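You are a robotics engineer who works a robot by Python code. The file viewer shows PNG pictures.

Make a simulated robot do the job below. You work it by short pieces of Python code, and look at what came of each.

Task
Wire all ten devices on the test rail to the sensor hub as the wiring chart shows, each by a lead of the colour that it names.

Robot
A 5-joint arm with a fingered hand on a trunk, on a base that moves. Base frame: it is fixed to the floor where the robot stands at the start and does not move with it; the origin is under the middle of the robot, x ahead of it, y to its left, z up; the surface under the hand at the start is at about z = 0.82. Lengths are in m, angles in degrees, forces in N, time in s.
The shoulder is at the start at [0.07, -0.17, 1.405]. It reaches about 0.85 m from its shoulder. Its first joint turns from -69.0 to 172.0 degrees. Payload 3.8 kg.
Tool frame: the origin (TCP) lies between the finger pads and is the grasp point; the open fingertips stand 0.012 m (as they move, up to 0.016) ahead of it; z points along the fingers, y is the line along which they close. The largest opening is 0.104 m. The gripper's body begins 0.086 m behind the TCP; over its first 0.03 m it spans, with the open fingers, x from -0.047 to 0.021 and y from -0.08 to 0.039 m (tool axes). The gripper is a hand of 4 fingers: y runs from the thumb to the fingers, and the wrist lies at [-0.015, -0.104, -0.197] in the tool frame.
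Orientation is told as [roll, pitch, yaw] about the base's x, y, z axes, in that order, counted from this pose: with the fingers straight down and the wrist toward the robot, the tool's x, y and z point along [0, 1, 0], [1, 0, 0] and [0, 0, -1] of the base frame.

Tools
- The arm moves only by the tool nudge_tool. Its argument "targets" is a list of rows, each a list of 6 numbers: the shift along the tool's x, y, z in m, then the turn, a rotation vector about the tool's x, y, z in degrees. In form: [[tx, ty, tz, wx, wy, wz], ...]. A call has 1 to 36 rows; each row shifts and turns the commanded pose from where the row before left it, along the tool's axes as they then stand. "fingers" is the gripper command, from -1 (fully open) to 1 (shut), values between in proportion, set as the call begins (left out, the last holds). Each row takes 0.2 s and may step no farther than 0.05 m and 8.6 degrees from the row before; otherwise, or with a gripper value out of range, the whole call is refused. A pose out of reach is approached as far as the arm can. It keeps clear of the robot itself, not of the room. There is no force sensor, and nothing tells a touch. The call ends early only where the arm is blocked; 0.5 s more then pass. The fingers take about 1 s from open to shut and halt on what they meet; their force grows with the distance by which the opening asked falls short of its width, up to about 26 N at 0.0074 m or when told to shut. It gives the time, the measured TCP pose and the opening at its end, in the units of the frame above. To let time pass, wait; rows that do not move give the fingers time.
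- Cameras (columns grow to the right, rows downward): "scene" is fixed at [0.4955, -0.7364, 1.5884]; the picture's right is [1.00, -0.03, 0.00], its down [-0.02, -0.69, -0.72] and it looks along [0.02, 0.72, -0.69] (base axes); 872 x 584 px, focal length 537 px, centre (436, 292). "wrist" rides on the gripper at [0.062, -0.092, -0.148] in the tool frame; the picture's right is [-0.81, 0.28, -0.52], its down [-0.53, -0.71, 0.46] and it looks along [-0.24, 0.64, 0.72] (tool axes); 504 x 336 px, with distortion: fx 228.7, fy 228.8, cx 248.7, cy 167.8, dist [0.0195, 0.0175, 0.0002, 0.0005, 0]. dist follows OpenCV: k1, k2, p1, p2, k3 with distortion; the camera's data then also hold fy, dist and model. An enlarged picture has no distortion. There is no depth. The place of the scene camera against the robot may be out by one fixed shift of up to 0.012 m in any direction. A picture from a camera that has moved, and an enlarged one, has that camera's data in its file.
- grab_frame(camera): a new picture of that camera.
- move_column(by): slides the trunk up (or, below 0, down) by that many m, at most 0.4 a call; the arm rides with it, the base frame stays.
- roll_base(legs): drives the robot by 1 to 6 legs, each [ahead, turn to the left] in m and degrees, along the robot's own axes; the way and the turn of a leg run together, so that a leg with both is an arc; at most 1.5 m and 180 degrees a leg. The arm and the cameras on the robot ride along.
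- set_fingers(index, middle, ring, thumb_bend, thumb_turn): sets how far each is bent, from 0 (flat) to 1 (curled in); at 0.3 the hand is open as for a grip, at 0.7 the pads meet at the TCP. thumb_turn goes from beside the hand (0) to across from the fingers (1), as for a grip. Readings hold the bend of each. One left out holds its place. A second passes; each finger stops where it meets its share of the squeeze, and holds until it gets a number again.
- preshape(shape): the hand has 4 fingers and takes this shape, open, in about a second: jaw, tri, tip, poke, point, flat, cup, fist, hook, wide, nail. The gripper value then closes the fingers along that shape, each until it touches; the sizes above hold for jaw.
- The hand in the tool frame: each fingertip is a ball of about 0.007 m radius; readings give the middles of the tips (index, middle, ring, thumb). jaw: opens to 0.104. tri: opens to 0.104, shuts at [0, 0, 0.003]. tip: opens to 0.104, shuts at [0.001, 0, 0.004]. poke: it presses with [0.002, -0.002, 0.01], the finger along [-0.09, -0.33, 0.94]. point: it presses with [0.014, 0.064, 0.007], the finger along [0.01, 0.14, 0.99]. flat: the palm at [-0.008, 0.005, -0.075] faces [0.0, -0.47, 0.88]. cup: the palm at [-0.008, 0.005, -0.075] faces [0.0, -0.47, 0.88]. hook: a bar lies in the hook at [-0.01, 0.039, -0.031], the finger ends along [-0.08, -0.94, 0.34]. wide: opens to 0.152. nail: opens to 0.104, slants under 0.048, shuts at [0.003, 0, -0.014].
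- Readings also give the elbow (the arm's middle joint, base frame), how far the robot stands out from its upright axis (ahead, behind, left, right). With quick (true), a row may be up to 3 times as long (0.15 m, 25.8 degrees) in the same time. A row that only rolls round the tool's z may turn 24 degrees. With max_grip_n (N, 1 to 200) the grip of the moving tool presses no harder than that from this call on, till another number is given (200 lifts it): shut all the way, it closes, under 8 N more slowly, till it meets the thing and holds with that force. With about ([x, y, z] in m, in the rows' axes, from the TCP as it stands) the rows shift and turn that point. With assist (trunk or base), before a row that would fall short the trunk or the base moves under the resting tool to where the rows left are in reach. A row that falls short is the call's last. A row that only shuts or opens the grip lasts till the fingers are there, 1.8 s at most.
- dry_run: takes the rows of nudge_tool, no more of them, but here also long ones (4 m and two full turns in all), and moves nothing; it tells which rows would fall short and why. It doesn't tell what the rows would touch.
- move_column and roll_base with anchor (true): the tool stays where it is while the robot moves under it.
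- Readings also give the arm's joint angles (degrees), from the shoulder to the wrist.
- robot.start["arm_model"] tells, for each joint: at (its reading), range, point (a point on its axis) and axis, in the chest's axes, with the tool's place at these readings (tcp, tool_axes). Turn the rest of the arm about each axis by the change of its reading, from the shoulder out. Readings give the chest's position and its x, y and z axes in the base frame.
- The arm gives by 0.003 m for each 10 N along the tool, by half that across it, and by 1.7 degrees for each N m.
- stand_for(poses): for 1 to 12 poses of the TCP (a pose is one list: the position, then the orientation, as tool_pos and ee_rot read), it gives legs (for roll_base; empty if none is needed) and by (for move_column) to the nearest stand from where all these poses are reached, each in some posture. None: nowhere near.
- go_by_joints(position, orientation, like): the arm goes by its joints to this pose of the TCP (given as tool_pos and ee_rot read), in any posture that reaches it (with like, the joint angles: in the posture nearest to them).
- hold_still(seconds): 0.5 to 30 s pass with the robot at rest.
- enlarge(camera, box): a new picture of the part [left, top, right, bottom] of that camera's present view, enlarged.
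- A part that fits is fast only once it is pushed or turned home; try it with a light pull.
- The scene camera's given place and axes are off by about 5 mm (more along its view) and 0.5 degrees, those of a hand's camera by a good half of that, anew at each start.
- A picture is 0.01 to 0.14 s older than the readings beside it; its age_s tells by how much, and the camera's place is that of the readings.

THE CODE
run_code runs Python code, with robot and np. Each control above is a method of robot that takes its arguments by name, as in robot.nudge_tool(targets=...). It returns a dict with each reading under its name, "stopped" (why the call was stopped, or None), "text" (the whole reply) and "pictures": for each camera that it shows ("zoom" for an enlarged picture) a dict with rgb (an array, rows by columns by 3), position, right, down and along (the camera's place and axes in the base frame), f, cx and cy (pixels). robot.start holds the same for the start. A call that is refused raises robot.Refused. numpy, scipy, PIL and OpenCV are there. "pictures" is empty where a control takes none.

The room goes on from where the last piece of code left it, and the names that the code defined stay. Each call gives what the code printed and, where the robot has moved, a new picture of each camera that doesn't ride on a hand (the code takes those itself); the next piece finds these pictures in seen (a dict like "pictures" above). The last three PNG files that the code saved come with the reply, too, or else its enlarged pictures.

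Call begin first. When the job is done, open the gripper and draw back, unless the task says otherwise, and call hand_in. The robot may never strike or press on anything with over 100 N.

Request:
begin()

```text
The code runs in /workdir/runs/start0.
time: 0.0
tool_pos: [0.4522, -0.4211, 1.0284]
ee_rot: [-0.1, 0.1, 0.1]
opening: 0.1036
shape: jaw
bend: [0.3, 0.3, 0.3, 0.3, 0.97]
fingertips: [[0.0065, 0.0579, 0.0029], [-0.011, 0.059, 0.0041], [-0.0281, 0.0594, 0.0], [-0.0002, -0.0593, 0.0024]]
joint angles: [-53.0, 113.0, 0.0, 106.0, 0.0, -16.0, 113.0]
elbow: [0.1924, -0.4835, 1.4614]
trunk travel left (down, up): [-0.858, 0.082]
robot x, y, heading: [0.0011, 0.0003, -0.2]
stands out: [0.527, 0.272, 0.309, 0.554]
chest position: [0.0005, -0.0002, 1.4052]
chest axes: [[1.0, 0.0, 0.0], [0.0, 1.0, 0.0003], [0.0, -0.0003, 1.0]]
at 0 s; pictures: scene
```

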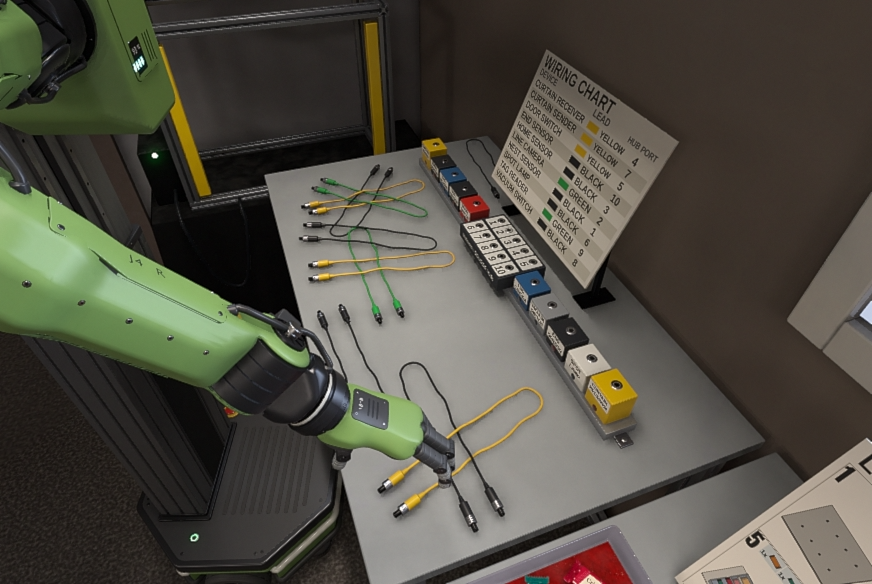

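```python
print({k:v for k,v in robot.start.items() if k not in('pictures','text')})
from PIL import Image
def save(p,name):
    Image.fromarray(p['rgb'] if isinstance(p,dict) else p).save(name)
r=robot.enlarge(camera='scene',box=[480,40,700,300]); save(r['pictures']['zoom'],'a.png')
print({k:v for k,v in r['pictures']['zoom'].items() if k!='rgb'}, r['pictures']['zoom']['rgb'].shape)
r=robot.enlarge(camera='scene',box=[400,125,560,300]); save(r['pictures']['zoom'],'b.png')
r=robot.enlarge(camera='scene',box=[490,255,670,455]); save(r['pictures']['zoom'],'c.png')
```

```text
{'stopped': None, 'time': 0.0, 'tool_pos': [0.4522, -0.4211, 1.0284], 'ee_rot': [-0.1, 0.1, 0.1], 'opening': 0.1036, 'shape': 'jaw', 'bend': [0.3, 0.3, 0.3, 0.3, 0.97], 'fingertips': [[0.0065, 0.0579, 0.0029], [-0.011, 0.059, 0.0041], [-0.0281, 0.0594, 0.0], [-0.0002, -0.0593, 0.0024]], 'joint angles': [-53.0, 113.0, 0.0, 106.0, 0.0, -16.0, 113.0], 'elbow': [0.1924, -0.4835, 1.4614], 'trunk travel left (down, up)': [-0.858, 0.082], 'robot x, y, heading': [0.0011, 0.0003, -0.2], 'stands out': [0.527, 0.272, 0.309, 0.554], 'chest position': [0.0005, -0.0002, 1.4052], 'chest axes': [[1.0, 0.0, 0.0], [0.0, 1.0, 0.0003], [0.0, -0.0003, 1.0]], 'arm_model': {'at': [-53.0, 112.96, 0.0, 106.05, 0.0, -16.05, 112.95], 'range': [[-66.0, 170.0], [-23.0, 147.0], [0.0, 0.0], [2.0, 144.0], [0.0, 0.0], [-115.0, 115.0], [-172.0, 172.0]], 'point': [[0.0699, -0.1, 0.0001], [0.0699, -0.1692, 0.0001], [0.1017, -0.263, 0.024], [0.1935, -0.4818, 0.0562], [0.252, -0.485, -0.0191], [0.3469, -0.436, -0.1796], [0.38, -0.436, -0.2235]], 'axis': [[0.0, -1.0, 0.0003], [-0.6019, 0.0002, 0.7986], [0.0, 0.0, 0.0], [0.7353, 0.3902, 0.5541], [0.0, 0.0, 0.0], [0.7353, 0.3902, 0.5541], [0.6019, -0.0002, -0.7986]], 'slides': [False, False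, False, False, False, False, False], 'tcp': [0.4514, -0.421, -0.3768], 'tool_axes': [[-0.0001, 1.0, -0.0003], [1.0, 0.0001, 0.0001], [0.0001, -0.0003, -1.0]]}}
{'position': array([ 0.4955, -0.7364,  1.5884]), 'right': array([ 0.9996, -0.0267,  0.    ]), 'down': array([-0.0185, -0.69  , -0.7235]), 'along': array([ 0.0193,  0.7233, -0.6903]), 'f': 1205.7, 'cx': 90.1, 'cy': 566.0, 'age_s': 0.025} (584, 872, 3)
at 0 s; pictures: a.png, b.png, c.png
```

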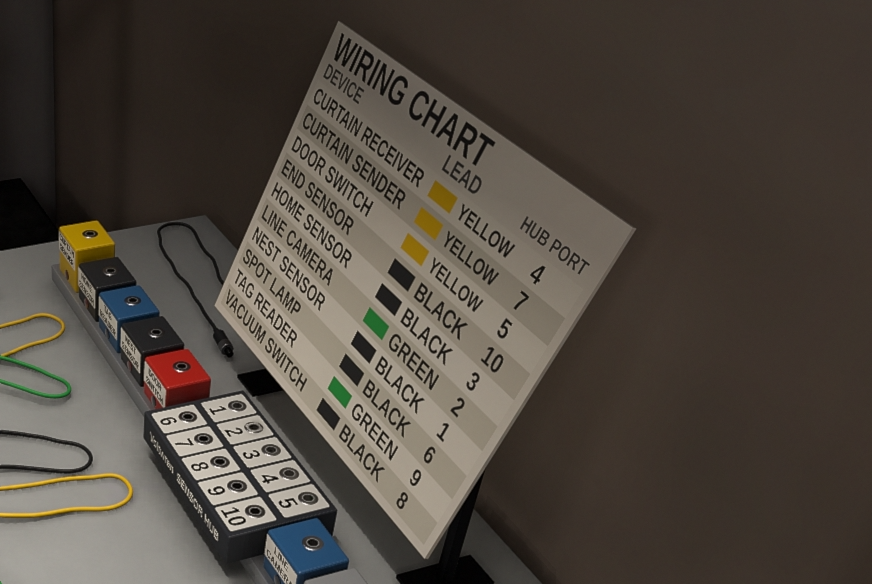

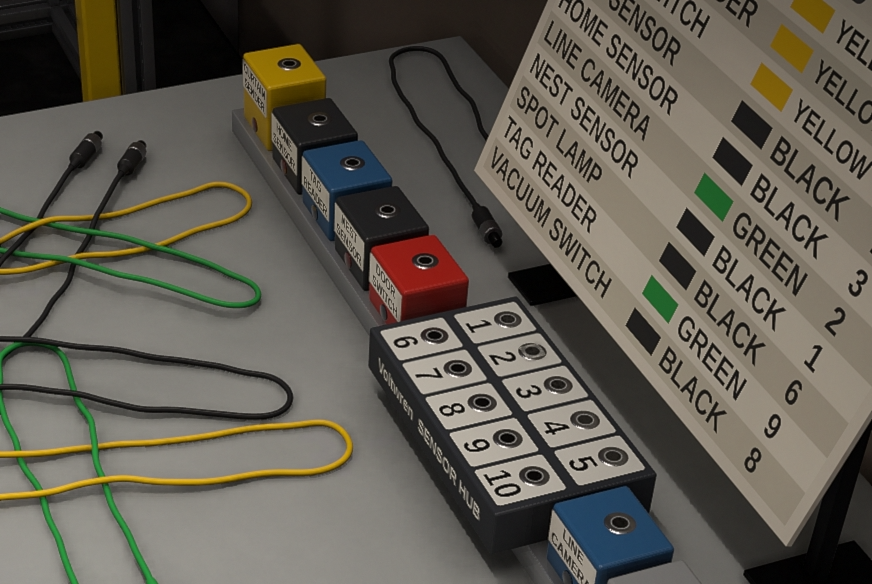

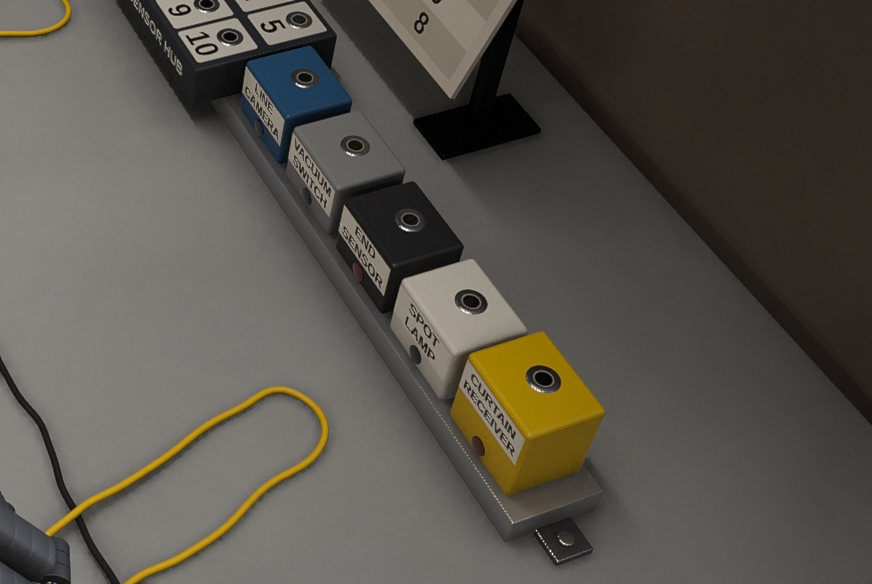

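```python
r=robot.enlarge(camera='scene',box=[280,150,480,340]); save(r['pictures']['zoom'],'a.png')
r=robot.enlarge(camera='scene',box=[370,455,520,545]); save(r['pictures']['zoom'],'b.png')
r=robot.grab_frame(camera='wrist'); save(r['pictures']['wrist'],'c.png');print({k:v for k,v in r['pictures']['wrist'].items() if k!='rgb'})
```

```text
{'position': array([ 0.3589, -0.3587,  1.1748]), 'right': array([ 0.2756, -0.8097,  0.5181]), 'down': array([-0.7134, -0.5335, -0.4543]), 'along': array([ 0.6443, -0.2444, -0.7247]), 'f': 228.7, 'cx': 248.7, 'cy': 167.8, 'fy': 228.8, 'dist': array([0.0195, 0.0175, 0.0002, 0.0005, 0.    ]), 'model': 'radial', 'age_s': 0.027}
at 0 s; pictures: a.png, b.png, c.png
```

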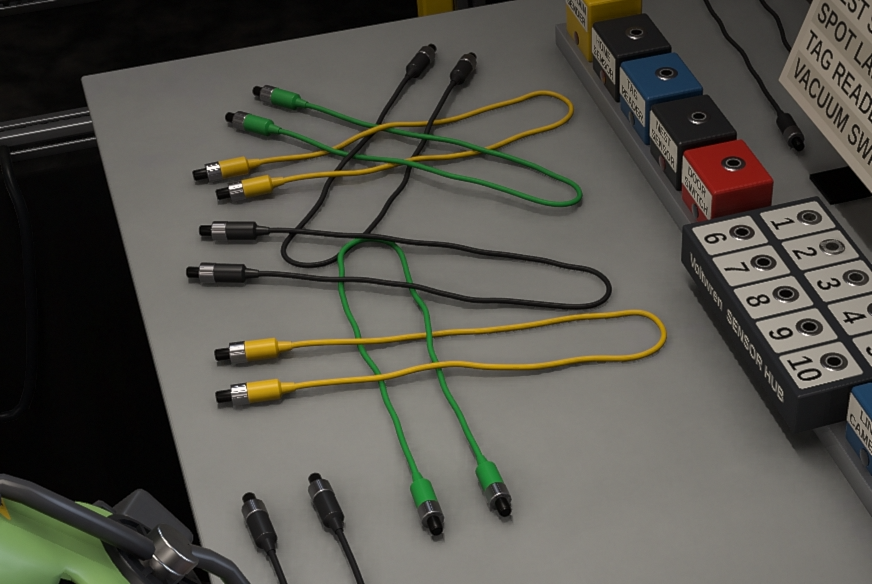

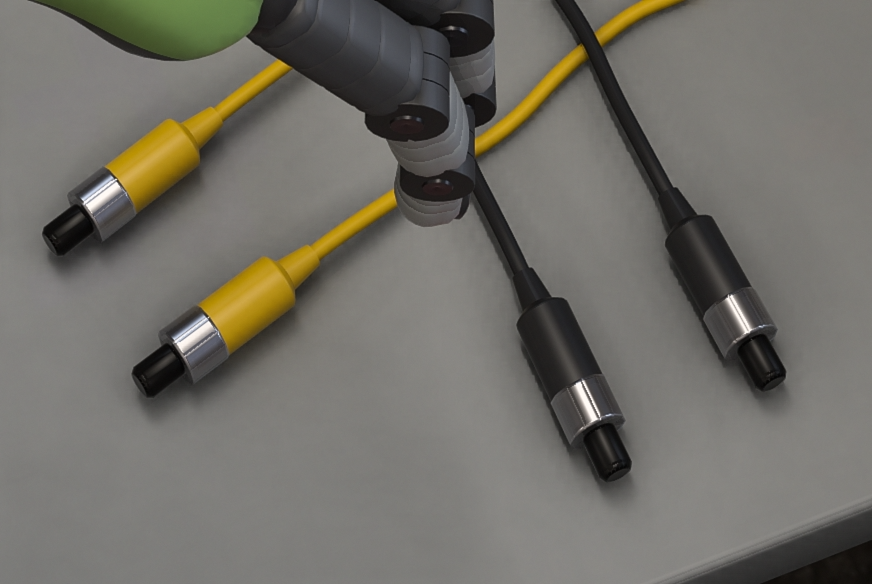

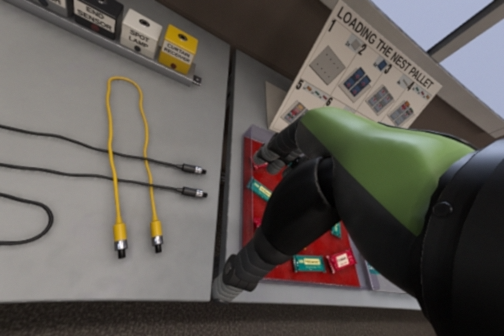

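```python
import time
import cv2, os
from scipy.spatial.transform import Rotation as Rot
np.set_printoptions(precision=4,suppress=True,linewidth=160)
SC=robot.start['pictures']['scene']
def ray(p,u,v):
    if 'dist' in p and p.get('dist') is not None:
        K=np.array([[p['f'],0,p['cx']],[0,p.get('fy',p['f']),p['cy']],[0,0,1]])
        x,y=cv2.undistortPoints(np.array([[[u,v]]],float),K,np.array(p['dist'],float))[0,0]
    else: x,y=(u-p['cx'])/p['f'],(v-p['cy'])/p['f']
    d=np.array(p['along'])+x*np.array(p['right'])+y*np.array(p['down'])
    return np.array(p['position']),d/np.linalg.norm(d)
def onz(p,u,v,z):
    o,d=ray(p,u,v); return o+d*(z-o[2])/d[2]
def proj(p,X):
    X=np.array(X,float)-p['position']; z=X@p['along']
    return np.stack([p['cx']+p['f']*(X@p['right'])/z,p['cy']+p['f']*(X@p['down'])/z],-1)
for n,(u,v) in dict(c1=(265,174),c2=(490,136),c3=(765,441),c4=(370,583),railnear=(620,440),rf=(421,160),ytip=(380,491),yend=(405,473),btip=(476,531),bend=(460,500),b5=(496,192),b5loop=(470,140),yloop=(540,392),chartfoot=(595,297),foot2=(510,210)).items(): print(n,onz(SC,u,v,0.82))
for n,(u,v) in dict(CR=(617,384),SL=(592,358),LC=(532,283),p10=(505,268),p6=(477,226),p1=(497,221),p5=(526,262),DS=(475,203),CS=(437,144)).items(): print(n,onz(SC,u,v,0.88))
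print(os.listdir('.'))
```

```text
c1 [0.0687 0.5414 0.82  ]
c2 [0.696  0.7381 0.82  ]
c3 [ 1.036 -0.292  0.82 ]
c4 [ 0.4148 -0.4862  0.82  ]
railnear [ 0.8037 -0.284   0.82  ]
rf [0.4894 0.6039 0.82  ]
ytip [ 0.4219 -0.3594  0.82  ]
yend [ 0.4588 -0.3316  0.82  ]
btip [ 0.5604 -0.4221  0.82  ]
bend [ 0.5405 -0.3764  0.82  ]
b5 [0.6815 0.4377 0.82  ]
b5loop [0.6346 0.7151 0.82  ]
yloop [ 0.6906 -0.1873  0.82  ]
chartfoot [0.843  0.0451 0.82  ]
foot2 [0.7075 0.357  0.82  ]
CR [ 0.8027 -0.2179  0.88  ]
SL [ 0.7751 -0.163   0.88  ]
LC [0.7027 0.0262 0.88  ]
p10 [0.6555 0.0719 0.88  ]
p6 [0.6109 0.2132 0.88  ]
p1 [0.6567 0.2304 0.88  ]
p5 [0.7004 0.0892 0.88  ]
DS [0.6135 0.3017 0.88  ]
CS [0.5334 0.582  0.88  ]
['now.json', '.link', '.new', 'a.png', '.mark', 'c.png', '.shown', 'printed.txt', 'pics', 'b.png']
at 0 s; pictures: none, as the robot has not moved
```

```python
from scipy.optimize import least_squares
AM=robot.start['arm_model']
JI=[0,1,3,5,6]
Q0=np.array(AM['at'])[JI]; PT=np.array(AM['point'])[JI]; AX=np.array(AM['axis'])[JI]; AX/=np.linalg.norm(AX,axis=1)[:,None]
QL=np.array(AM['range'])[JI]
TCP0=np.array(AM['tcp']); R0=Rot.from_matrix(np.array(AM['tool_axes']).T).as_matrix()
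RB=np.array([[0,1,0],[1,0,0],[0,0,-1]],float).T
def rotm(a,deg):
    t=np.radians(deg);x,y,z=a;K=np.array([[0,-z,y],[z,0,-x],[-y,x,0]]);return np.eye(3)+np.sin(t)*K+(1-np.cos(t))*K@K
def Rz(d): return rotm((0,0,1),d)
def fk(q,pts=False):
    R=np.eye(3);t=np.zeros(3);P=[];A=[]
    for i in range(5):
        P.append(R@PT[i]+t);A.append(R@AX[i])
        Ri=rotm(AX[i],q[i]-Q0[i]); t=t+R@(PT[i]-Ri@PT[i]); R=R@Ri
    if pts: return R@TCP0+t,R@R0,np.array(P),np.array(A)
    return R@TCP0+t,R@R0
def e2R(e): return Rot.from_euler('xyz',e,degrees=True).as_matrix()@RB
def R2e(R): return Rot.from_matrix(R@RB.T).as_euler('xyz',degrees=True)
p,R,P,A=fk(np.zeros(5),True); print(p,R,P,A,sep='\n')
for sh in ['tri','tip','nail','jaw']:
    r=robot.preshape(shape=sh); print(sh,r['bend'],r['fingertips'],r['opening'])
print(r.keys()); print(r['text'])
print(robot.dry_run(targets=[[0,0,-0.1,0,0,0],[0.2,0,0,0,0,0],[0.2,0,0,0,0,0],[0,0,0,0,40,0]]))
```

```text
[ 0.0347 -0.1544 -0.8432]
[[ 0.      0.7987 -0.6017]
 [ 1.     -0.0001 -0.0002]
 [-0.0002 -0.6017 -0.7987]]
[[ 0.0699 -0.1     0.0001]
 [ 0.0699 -0.1692  0.0001]
 [ 0.0996 -0.1693 -0.3394]
 [ 0.0699 -0.1694 -0.6229]
 [ 0.0699 -0.1694 -0.6778]]
[[ 0.     -1.      0.0003]
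 [-1.     -0.     -0.0001]
 [ 0.     -1.      0.0003]
 [ 0.     -1.      0.0003]
 [ 0.0001 -0.0002 -1.    ]]
tri [0.31, 0.3, 0.92, 0.3, 0.97] [[0.0084, 0.0584, 0.0031], [-0.0087, 0.0587, 0.0046], [-0.025, -0.0071, -0.0501], [-0.0002, -0.0593, 0.0024]] 0.1022
tip [0.31, 0.9, 0.95, 0.3, 0.97] [[0.0013, 0.057, 0.0027], [-0.009, -0.0038, -0.0424], [-0.0249, -0.0071, -0.0543], [-0.0002, -0.0593, 0.0024]] 0.1027
nail [0.3, 0.93, 0.95, 0.3, 0.97] [[-0.0007, 0.0582, 0.0017], [-0.0097, -0.0041, -0.0471], [-0.0249, -0.0071, -0.0543], [-0.0001, -0.06, 0.0022]] 0.104
jaw [0.3, 0.34, 0.36, 0.3, 0.97] [[0.0059, 0.0576, 0.0032], [-0.0118, 0.0543, 0.0044], [-0.0267, 0.0505, 0.0013], [0.0005, -0.059, 0.0027]] 0.1025
dict_keys(['stopped', 'text', 'time', 'tool_pos', 'ee_rot', 'opening', 'shape', 'bend', 'fingertips', 'joint angles', 'elbow', 'trunk travel left (down, up)', 'robot x, y, heading', 'stands out', 'chest position', 'chest axes', 'pictures'])
time: 3.6
tool_pos: [0.4522, -0.4211, 1.0284]
ee_rot: [-0.1, 0.1, 0.1]
opening: 0.1025
shape: jaw
bend: [0.3, 0.34, 0.36, 0.3, 0.97]
fingertips: [[0.0059, 0.0576, 0.0032], [-0.0118, 0.0543, 0.0044], [-0.0267, 0.0505, 0.0013], [0.0005, -0.059, 0.0027]]
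joint angles: [-53.0, 113.0, 0.0, 106.0, 0.0, -16.0, 113.0]
elbow: [0.1924, -0.4835, 1.4614]
trunk travel left (down, up): [-0.858, 0.082]
robot x, y, heading: [0.0011, 0.0003, -0.2]
stands out: [0.526, 0.272, 0.309, 0.554]
chest position: [0.0005, -0.0002, 1.4052]
chest axes: [[1.0, 0.0, -0.0001], [0.0, 1.0, 0.0003], [0.0001, -0.0003, 1.0]]
{'stopped': None, 'text': "would fall short: row 1, 2, 3, 4 (row 1: the arm can't take that pose from this posture; short by 0.1 m and 0.0 degrees; no clear posture reaches the last pose from here; with assist the robot looks for a place from which the rows are in reach)\nfingertips at the last pose, as now bent (base frame): [[0.509, -0.015, 1.13], [0.505, -0.026, 1.117], [0.503, -0.041, 1.11], [0.392, -0.02, 1.127]]", 'would fall short': "row 1, 2, 3, 4 (row 1: the arm can't take that pose from this posture; short by 0.1 m and 0.0 degrees; no clear posture reaches the last pose from here; with assist the robot looks for a place from which the rows are in reach)", 'fingertips at the last pose, as now bent (base frame)': [[0.509, -0.015, 1.13], [0.505, -0.026, 1.117], [0.503, -0.041, 1.11], [0.392, -0.02, 1.127]], 'pictures': {}}
at 4 s; pictures: scene
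```

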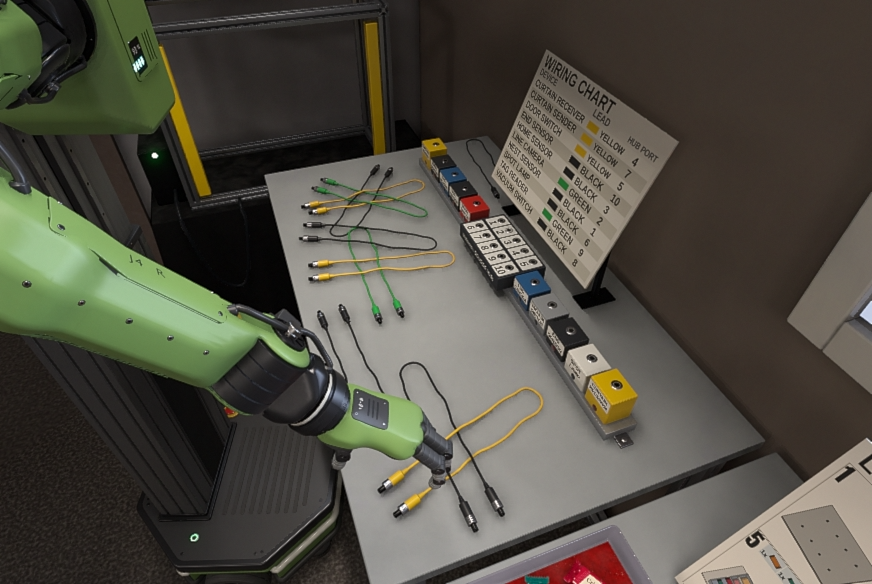

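```python
ST={}
def upd(r):
    if 'tool_pos' in r:
        ST['r']=r; ST['p']=np.array(r['tool_pos']); ST['R']=e2R(r['ee_rot']); ST['q']=np.array(r['joint angles'])[JI]
        ST['cp']=np.array(r['chest position']); ST['cR']=Rot.from_matrix(np.array(r['chest axes']).T).as_matrix()
        ST['th']=np.degrees(np.arctan2(ST['cR'][1,0],ST['cR'][0,0]))
    if r.get('stopped'): print('STOPPED:',r['stopped'])
    return r
def show():
    r=ST['r'];print('t',r['time'],'p',r['tool_pos'],'e',r['ee_rot'],'q',ST['q'],'chest',r['chest position'],'th %.2f'%ST['th'],'open',r['opening'])
upd(robot.hold_still(seconds=0.5))
def wfk(q,cp=None,cR=None):
    cp=ST['cp'] if cp is None else cp; cR=ST['cR'] if cR is None else cR
    p,R=fk(q); return cp+cR@p,cR@R
def q7(q): return [float(q[0]),float(q[1]),0.,float(q[2]),0.,float(q[3]),float(q[4])]
CAMP=np.array([0.062,-0.092,-0.148]); CAMA=np.array([-0.24,0.64,0.72]);CAMA/=np.linalg.norm(CAMA)
def look_ik(cpos,target,q0=None):
    q0=ST['q'] if q0 is None else np.array(q0,float)
    def f(q):
        p,R=wfk(q); c=p+R@CAMP; d=np.array(target)-c; d/=np.linalg.norm(d)
        return np.r_[(c-cpos)*10,(R@CAMA-d)*2,(q-q0)*2e-4]
    s=least_squares(f,np.clip(q0,QL[:,0]+3,QL[:,1]-3),bounds=(QL[:,0]+2,QL[:,1]-2)); return s.x,s.cost
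for cpos,t in [((0.45,-0.1,1.25),(0.65,0.0,0.85)),((0.4,-0.2,1.25),(0.5,-0.2,0.82)),((0.4,-0.1,1.25),(0.5,0.1,0.82))]:
    q,c=look_ik(cpos,t); p,R=wfk(q); print(q,c,p,R2e(R))
q,c=look_ik((0.42,-0.15,1.25),(0.62,-0.02,0.85)); p,R=wfk(q);print(q,p)
r=upd(robot.go_by_joints(position=p.tolist(),orientation=R2e(R).tolist(),like=q7(q))); show(); print(R2e(R))
W={}
def wpic(name=None):
    p=robot.grab_frame(camera='wrist')['pictures']['wrist']
    if name: W[name]=p
    return p
def zoom(cam,box): return robot.enlarge(camera=cam,box=[float(b) for b in box])['pictures']['zoom']
W['s1']=zoom('wrist',[0,0,504,336]); save(W['s1'],'a.png')
```

```text
[-45.2798 145.     128.3965 -11.8375 170.    ] 0.9886513212498325 [ 0.4229 -0.1937  1.1202] [22.5935 19.0214 -8.2455]
[-54.4246 145.     121.9776  -6.4244 170.    ] 0.0026982848379183493 [ 0.4042 -0.2115  1.068 ] [20.7374 27.1777 -9.3487]
[-46.4638 145.     132.8803  -2.5019 170.    ] 0.8259933236117712 [ 0.3487 -0.1606  1.1162] [27.8186 31.923  -0.434 ]
[-46.9244 145.     127.5111  -9.7728 170.    ] [ 0.4143 -0.1937  1.1105]
t 6.0 p [0.4137, -0.1949, 1.111] e [22.7, 21.6, -7.5] q [-46.9 145.1 127.5  -9.8 169.9] chest [0.0003, -0.0005, 1.4052] th -0.01 open 0.104
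[22.7213 21.6745 -7.7318]
at 6 s; pictures: scene, a.png
```

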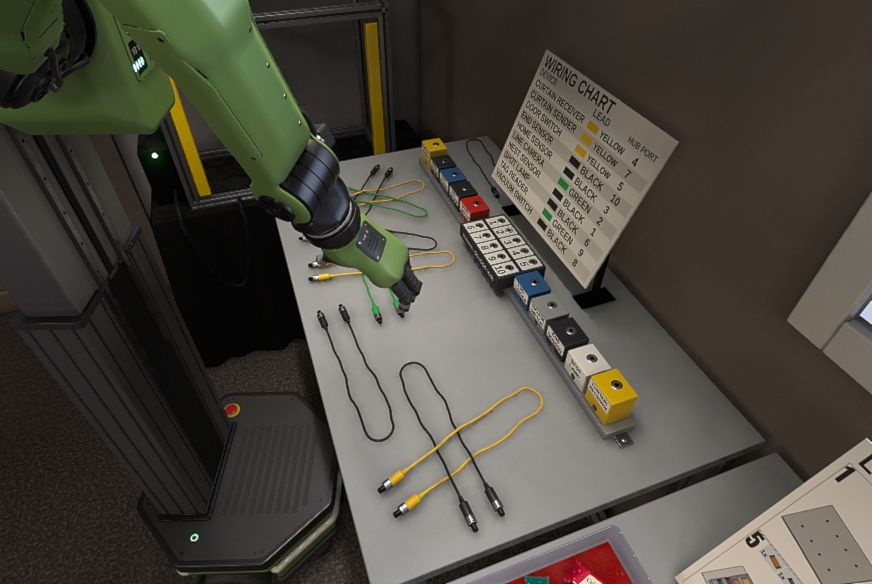

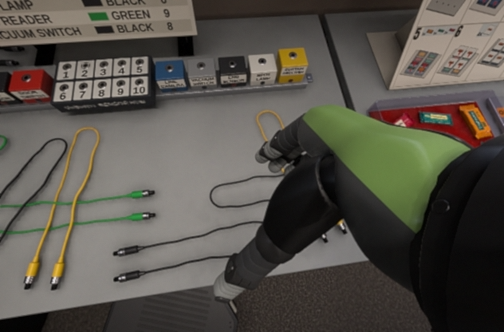

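```python
def hires(cam,box,scale):
    # stitched undistorted pinhole picture of 'box' (orig. pixel coords) at given scale
    Wd,Hd,f0,cx0,cy0=(504,336,228.7,248.7,167.8) if cam=='wrist' else (872,584,537.,436.,292.)
    l,t,r_,b=box; ow,oh=int((r_-l)*scale),int((b-t)*scale)
    out=np.zeros((oh,ow,3),np.uint8); res=None
    tw,th=Wd/scale,Hd/scale
    nx=max(1,int(np.ceil((r_-l)/(tw*0.9))));ny=max(1,int(np.ceil((b-t)/(th*0.9))))
    for i in range(nx):
        for j in range(ny):
            cx=l+(i+.5)*(r_-l)/nx; cy=t+(j+.5)*(b-t)/ny
            x0=np.clip(cx-tw/2,0,Wd-tw); y0=np.clip(cy-th/2,0,Hd-th)
            z=zoom(cam,[x0,y0,x0+tw,y0+th])
            if res is None:
                res={k:z[k] for k in('position','right','down','along')}; res.update(f=f0*scale,cx=(cx0-l)*scale,cy=(cy0-t)*scale)
            K1=np.array([[z['f'],0,z['cx']],[0,z.get('fy',z['f']),z['cy']],[0,0,1]]); K2=np.array([[res['f'],0,res['cx']],[0,res['f'],res['cy']],[0,0,1]])
            R1=np.array([z['right'],z['down'],z['along']]);R2=np.array([res['right'],res['down'],res['along']])
            H=K2@R2@np.linalg.inv(R1)@np.linalg.inv(K1)
            w=cv2.warpPerspective(z['rgb'],H,(ow,oh),flags=cv2.INTER_LINEAR)
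            m=np.zeros(z['rgb'].shape[:2],np.uint8);m[1:-1,1:-1]=1
            m=cv2.warpPerspective(m,H,(ow,oh),flags=cv2.INTER_NEAREST)>0
            out[m]=w[m]
    res['rgb']=out; return res
z=zoom('wrist',[40,40,166,124]); print({k:v for k,v in z.items() if k!='rgb'},z['rgb'].shape)
t0=time.time()
W['s1']=hires('wrist',[0,0,330,130],4); save(W['s1'],'a.png'); print(time.time()-t0)
W['s1b']=hires('wrist',[0,110,330,310],4); save(W['s1b'],'b.png')
W['sc0']=hires('scene',[260,120,690,550],3); save(W['sc0'],'c.png'); print(time.time()-t0)
```

```text
{'position': array([ 0.3876, -0.1907,  1.2922]), 'right': array([ 0.1889, -0.9805,  0.0535]), 'down': array([-0.9273, -0.196 , -0.3189]), 'along': array([ 0.3232,  0.0106, -0.9463]), 'f': 906.2, 'cx': 816.8, 'cy': 500.7, 'age_s': 0.031} (332, 504, 3)
5.88562798500061
27.097732543945312
at 6 s; pictures: a.png, b.png, c.png
```

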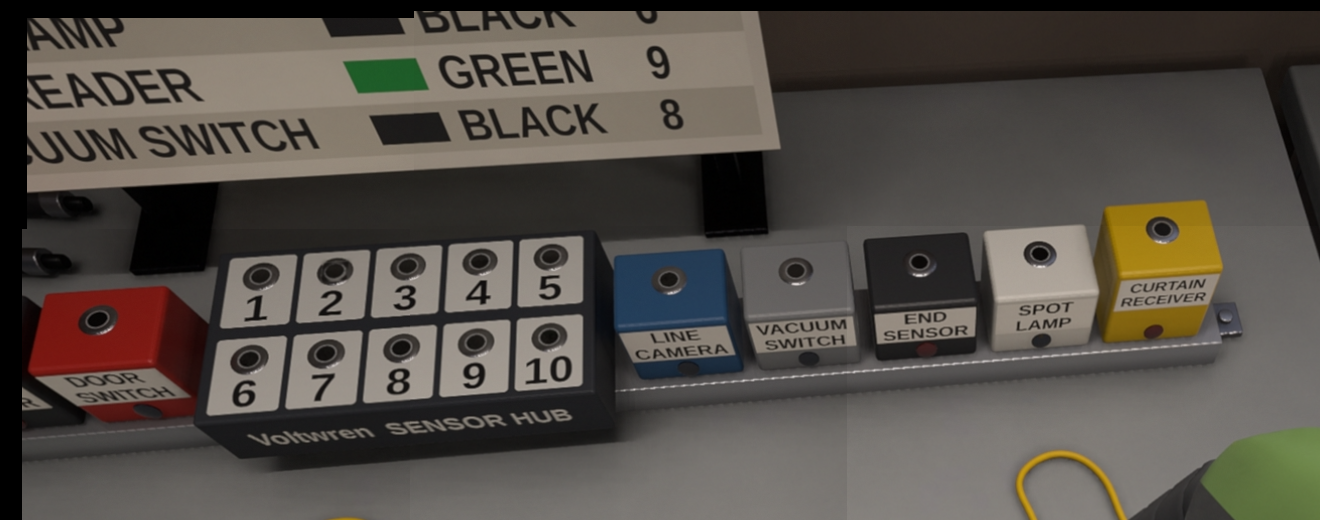

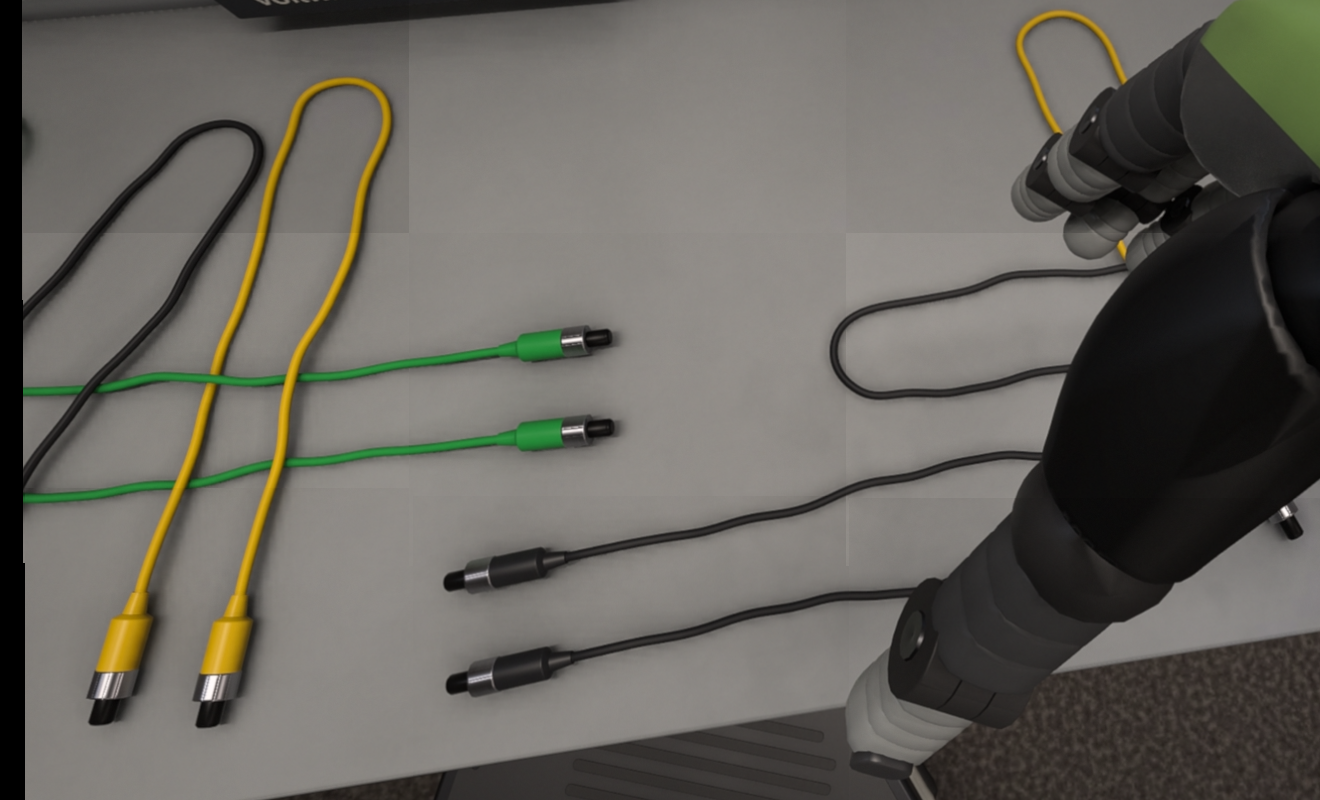

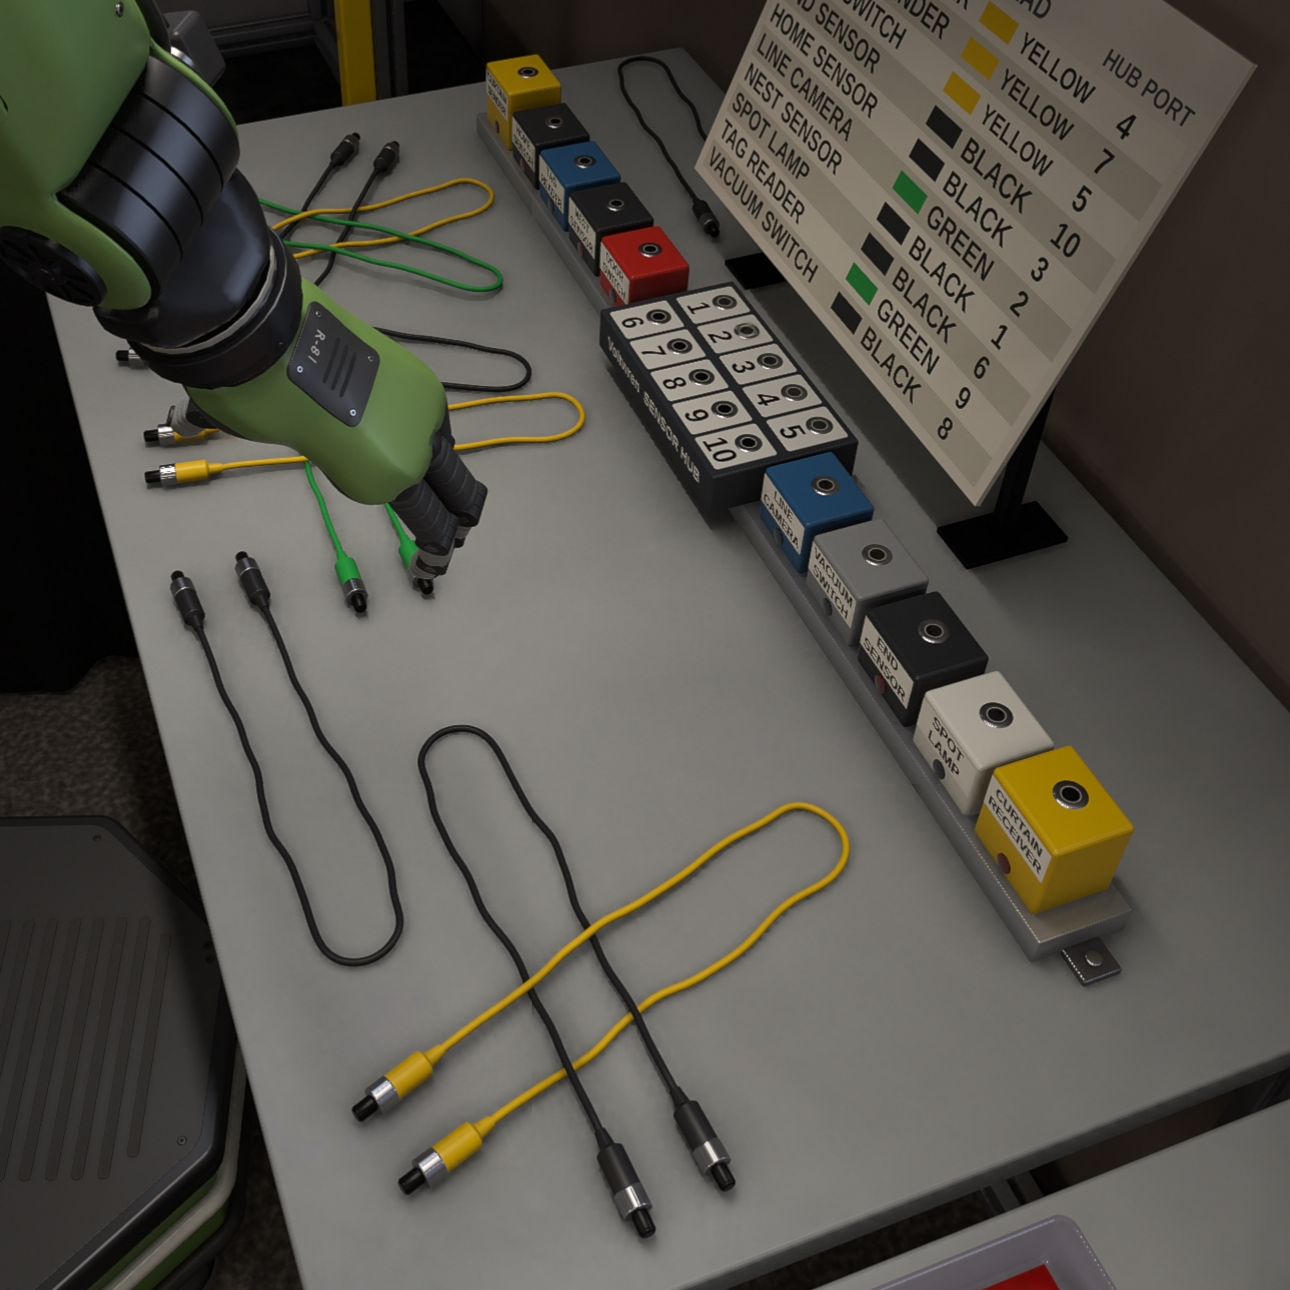

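```python
z=zoom('wrist',[55,55,130,105]); save(cv2.resize(z['rgb'],None,fx=2,fy=2,interpolation=cv2.INTER_CUBIC),'a.png')
z=zoom('scene',[460,210,550,280]); save(z,'b.png')
def tri(obs):
    A=np.zeros((3,3));b=np.zeros(3);rs=[]
    for p,u,v in obs:
        o,d=ray(p,u,v);M=np.eye(3)-np.outer(d,d);A+=M;b+=M@o;rs.append((o,M))
    X=np.linalg.solve(A,b); return X,[round(float(np.linalg.norm(M@(X-o))),4) for o,M in rs]
pairs={'1':((261,276),(724,301)),'2':((335,271),(746,330)),'3':((408,266),(769,360)),'4':((480,262),(794,392)),'5':((551,257),(819,425)),
'6':((249,359),(658,316)),'7':((326,353),(679,345)),'8':((401,348),(701,376)),'9':((476,342),(724,408)),'10':((549,337),(748,442)),
'DS':((98,319),(650,249)),'LC':((668,280),(824,485)),'VS':((795,271),(876,554)),'ES':((919,262),(933,631)),'SL':((1039,254),(995,714)),'CR':((1162,230),(1070,794)),'chartBR':((780,149),(978,504))}
for k,(a,b) in pairs.items(): print(k,*tri([(W['s1'],*a),(W['sc0'],*b)]))
for k,(a,b) in {'ytip':((100,722),(145,437)),'ytip2':((206,725),(146,478)),'btip':((445,581),(242,553)),'btip2':((447,684),(177,572)),'gtip':((613,427),(362,610))}.items(): print(k,*tri([(W['s1b'],*a),(W['sc0'],*b)]))
```

```text
1 [0.6684 0.242  0.8737] [0.0005, 0.0005]
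2 [0.6806 0.2066 0.8734] [0.0007, 0.0007]
3 [0.6927 0.171  0.8733] [0.0007, 0.0007]
4 [0.7058 0.1368 0.8713] [0.0006, 0.0006]
5 [0.7178 0.1007 0.8715] [0.0008, 0.0008]
6 [0.6176 0.2248 0.8738] [0.0007, 0.0007]
7 [0.6297 0.1889 0.8741] [0.0006, 0.0006]
8 [0.6422 0.1547 0.8727] [0.0006, 0.0006]
9 [0.6544 0.1186 0.873 ] [0.0006, 0.0006]
10 [0.6668 0.0837 0.872 ] [0.0007, 0.0007]
DS [0.6166 0.294  0.8859] [0.0007, 0.0007]
LC [0.7083 0.0278 0.8831] [0.0011, 0.0011]
VS [ 0.7303 -0.0361  0.883 ] [0.0009, 0.0009]
ES [ 0.7526 -0.1003  0.8825] [0.0011, 0.0011]
SL [ 0.7742 -0.1641  0.8825] [0.0009, 0.0009]
CR [ 0.7963 -0.2287  0.8939] [0.0007, 0.0007]
chartBR [ 0.7952 -0.0128  0.9007] [0.0002, 0.0002]
ytip [0.2421 0.157  0.8219] [0.0011, 0.0011]
ytip2 [0.2493 0.112  0.8225] [0.001, 0.001]
btip [0.3254 0.0314 0.8264] [0.0009, 0.0009]
btip2 [0.2845 0.0145 0.8264] [0.0011, 0.0011]
gtip [ 0.4077 -0.0202  0.8237] [0.0007, 0.0007]
at 6 s; pictures: a.png, b.png
```

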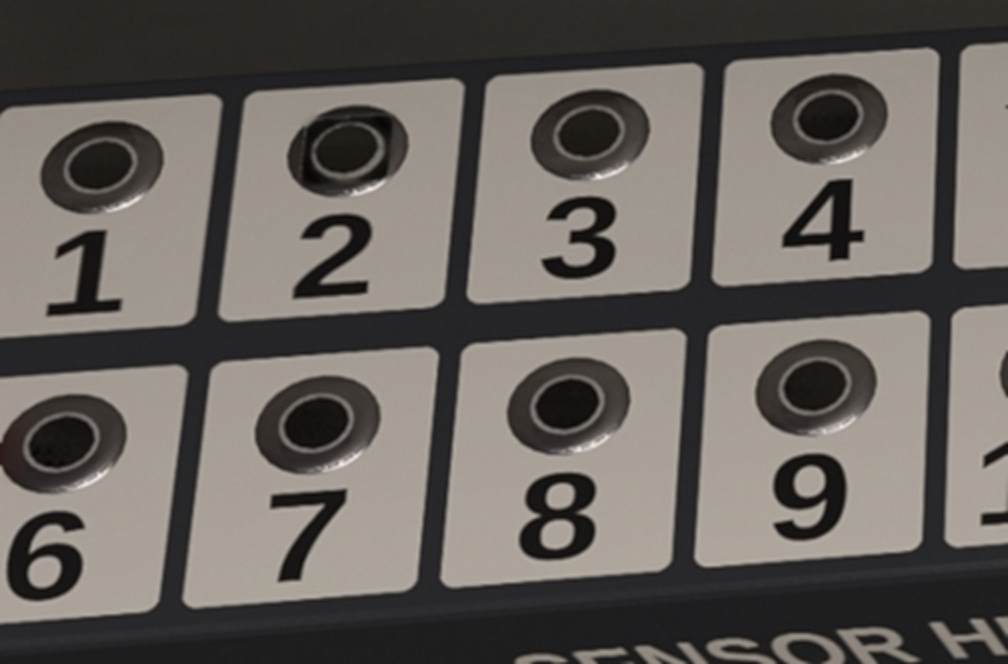

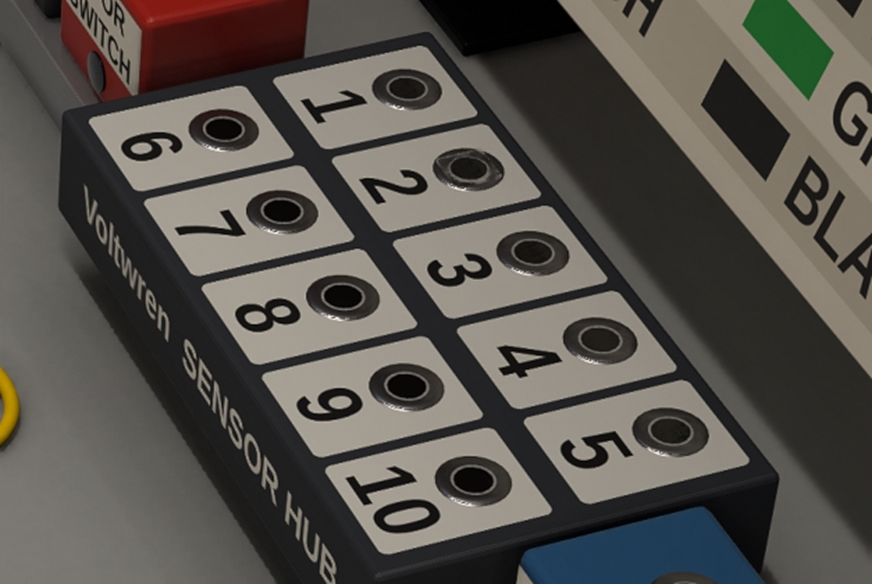

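```python
def nud(rows,**k): return upd(robot.nudge_tool(targets=[list(map(float,r)) for r in rows],**k))
Z6=[0]*6
ims=[]
for sh in ['tip','tri','nail']:
    upd(robot.preshape(shape=sh))
    for g in [0.4,0.7]:
        r=nud([Z6]*5,fingers=g); print(sh,g,r['opening'],r['bend'],r['fingertips'])
    u,v=proj(SC,ST['p']+ST['R']@np.array([0,0,-0.04]))
    a=zoom('scene',[u-72,v-48,u+72,v+48])['rgb']; b=zoom('wrist',[180,110,360,230])['rgb']
    ims.append(np.hstack([a,cv2.resize(b,(872,584))]))
show()
for n,i in zip('abc',ims): save(i,n+'.png')
for nm,(u,v) in dict(TR=(679,141),BR=(586,288)).items():
    o,d=ray(SC,u,v); sv=np.array([-0.326,0.945,0]); t=(np.array([0.7952,-0.0128,0.9])-o)@sv/(d@sv); print(nm,o+t*d)
```

```text
tip 0.4 0.0323 [0.58, 0.93, 0.95, 0.57, 1.0] [[-0.0002, 0.0231, 0.0039], [-0.0091, -0.0038, -0.0469], [-0.0251, -0.0074, -0.0562], [0.0005, -0.023, 0.0031]]
tip 0.7 0.0155 [0.64, 0.93, 0.95, 0.64, 1.0] [[0.0014, 0.0143, 0.004], [-0.0091, -0.0038, -0.0469], [-0.025, -0.0067, -0.0555], [0.0006, -0.0152, 0.0027]]
tri 0.4 0.0323 [0.59, 0.58, 0.95, 0.58, 1.0] [[0.0079, 0.022, 0.0028], [-0.0084, 0.0237, 0.0043], [-0.025, -0.0067, -0.0555], [0.0001, -0.0227, 0.0027]]
tri 0.7 0.0141 [0.64, 0.64, 0.95, 0.65, 1.0] [[0.0091, 0.0148, 0.0036], [-0.0093, 0.015, 0.0044], [-0.0254, -0.0069, -0.0561], [0.0001, -0.0156, 0.0034]]
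nail 0.4 0.0317 [0.7, 0.93, 0.95, 0.5, 1.0] [[0.0014, 0.0226, -0.0148], [-0.0086, -0.0045, -0.0464], [-0.0244, -0.0073, -0.0556], [0.001, -0.0225, -0.0148]]
nail 0.7 0.0162 [0.73, 0.93, 0.95, 0.5, 1.0] [[0.0029, 0.0146, -0.0139], [-0.0086, -0.0045, -0.0464], [-0.0244, -0.0073, -0.0556], [0.0029, -0.0161, -0.0141]]
t 22.1 p [0.4141, -0.1951, 1.1106] e [22.6, 21.6, -7.4] q [-46.9 145.  127.4  -9.7 169.8] chest [0.0005, -0.0001, 1.4052] th 0.00 open 0.0162
TR [0.8949 0.0216 1.1808]
BR [ 0.7954 -0.0127  0.9009]
at 22 s; pictures: scene, a.png, b.png, c.png
```

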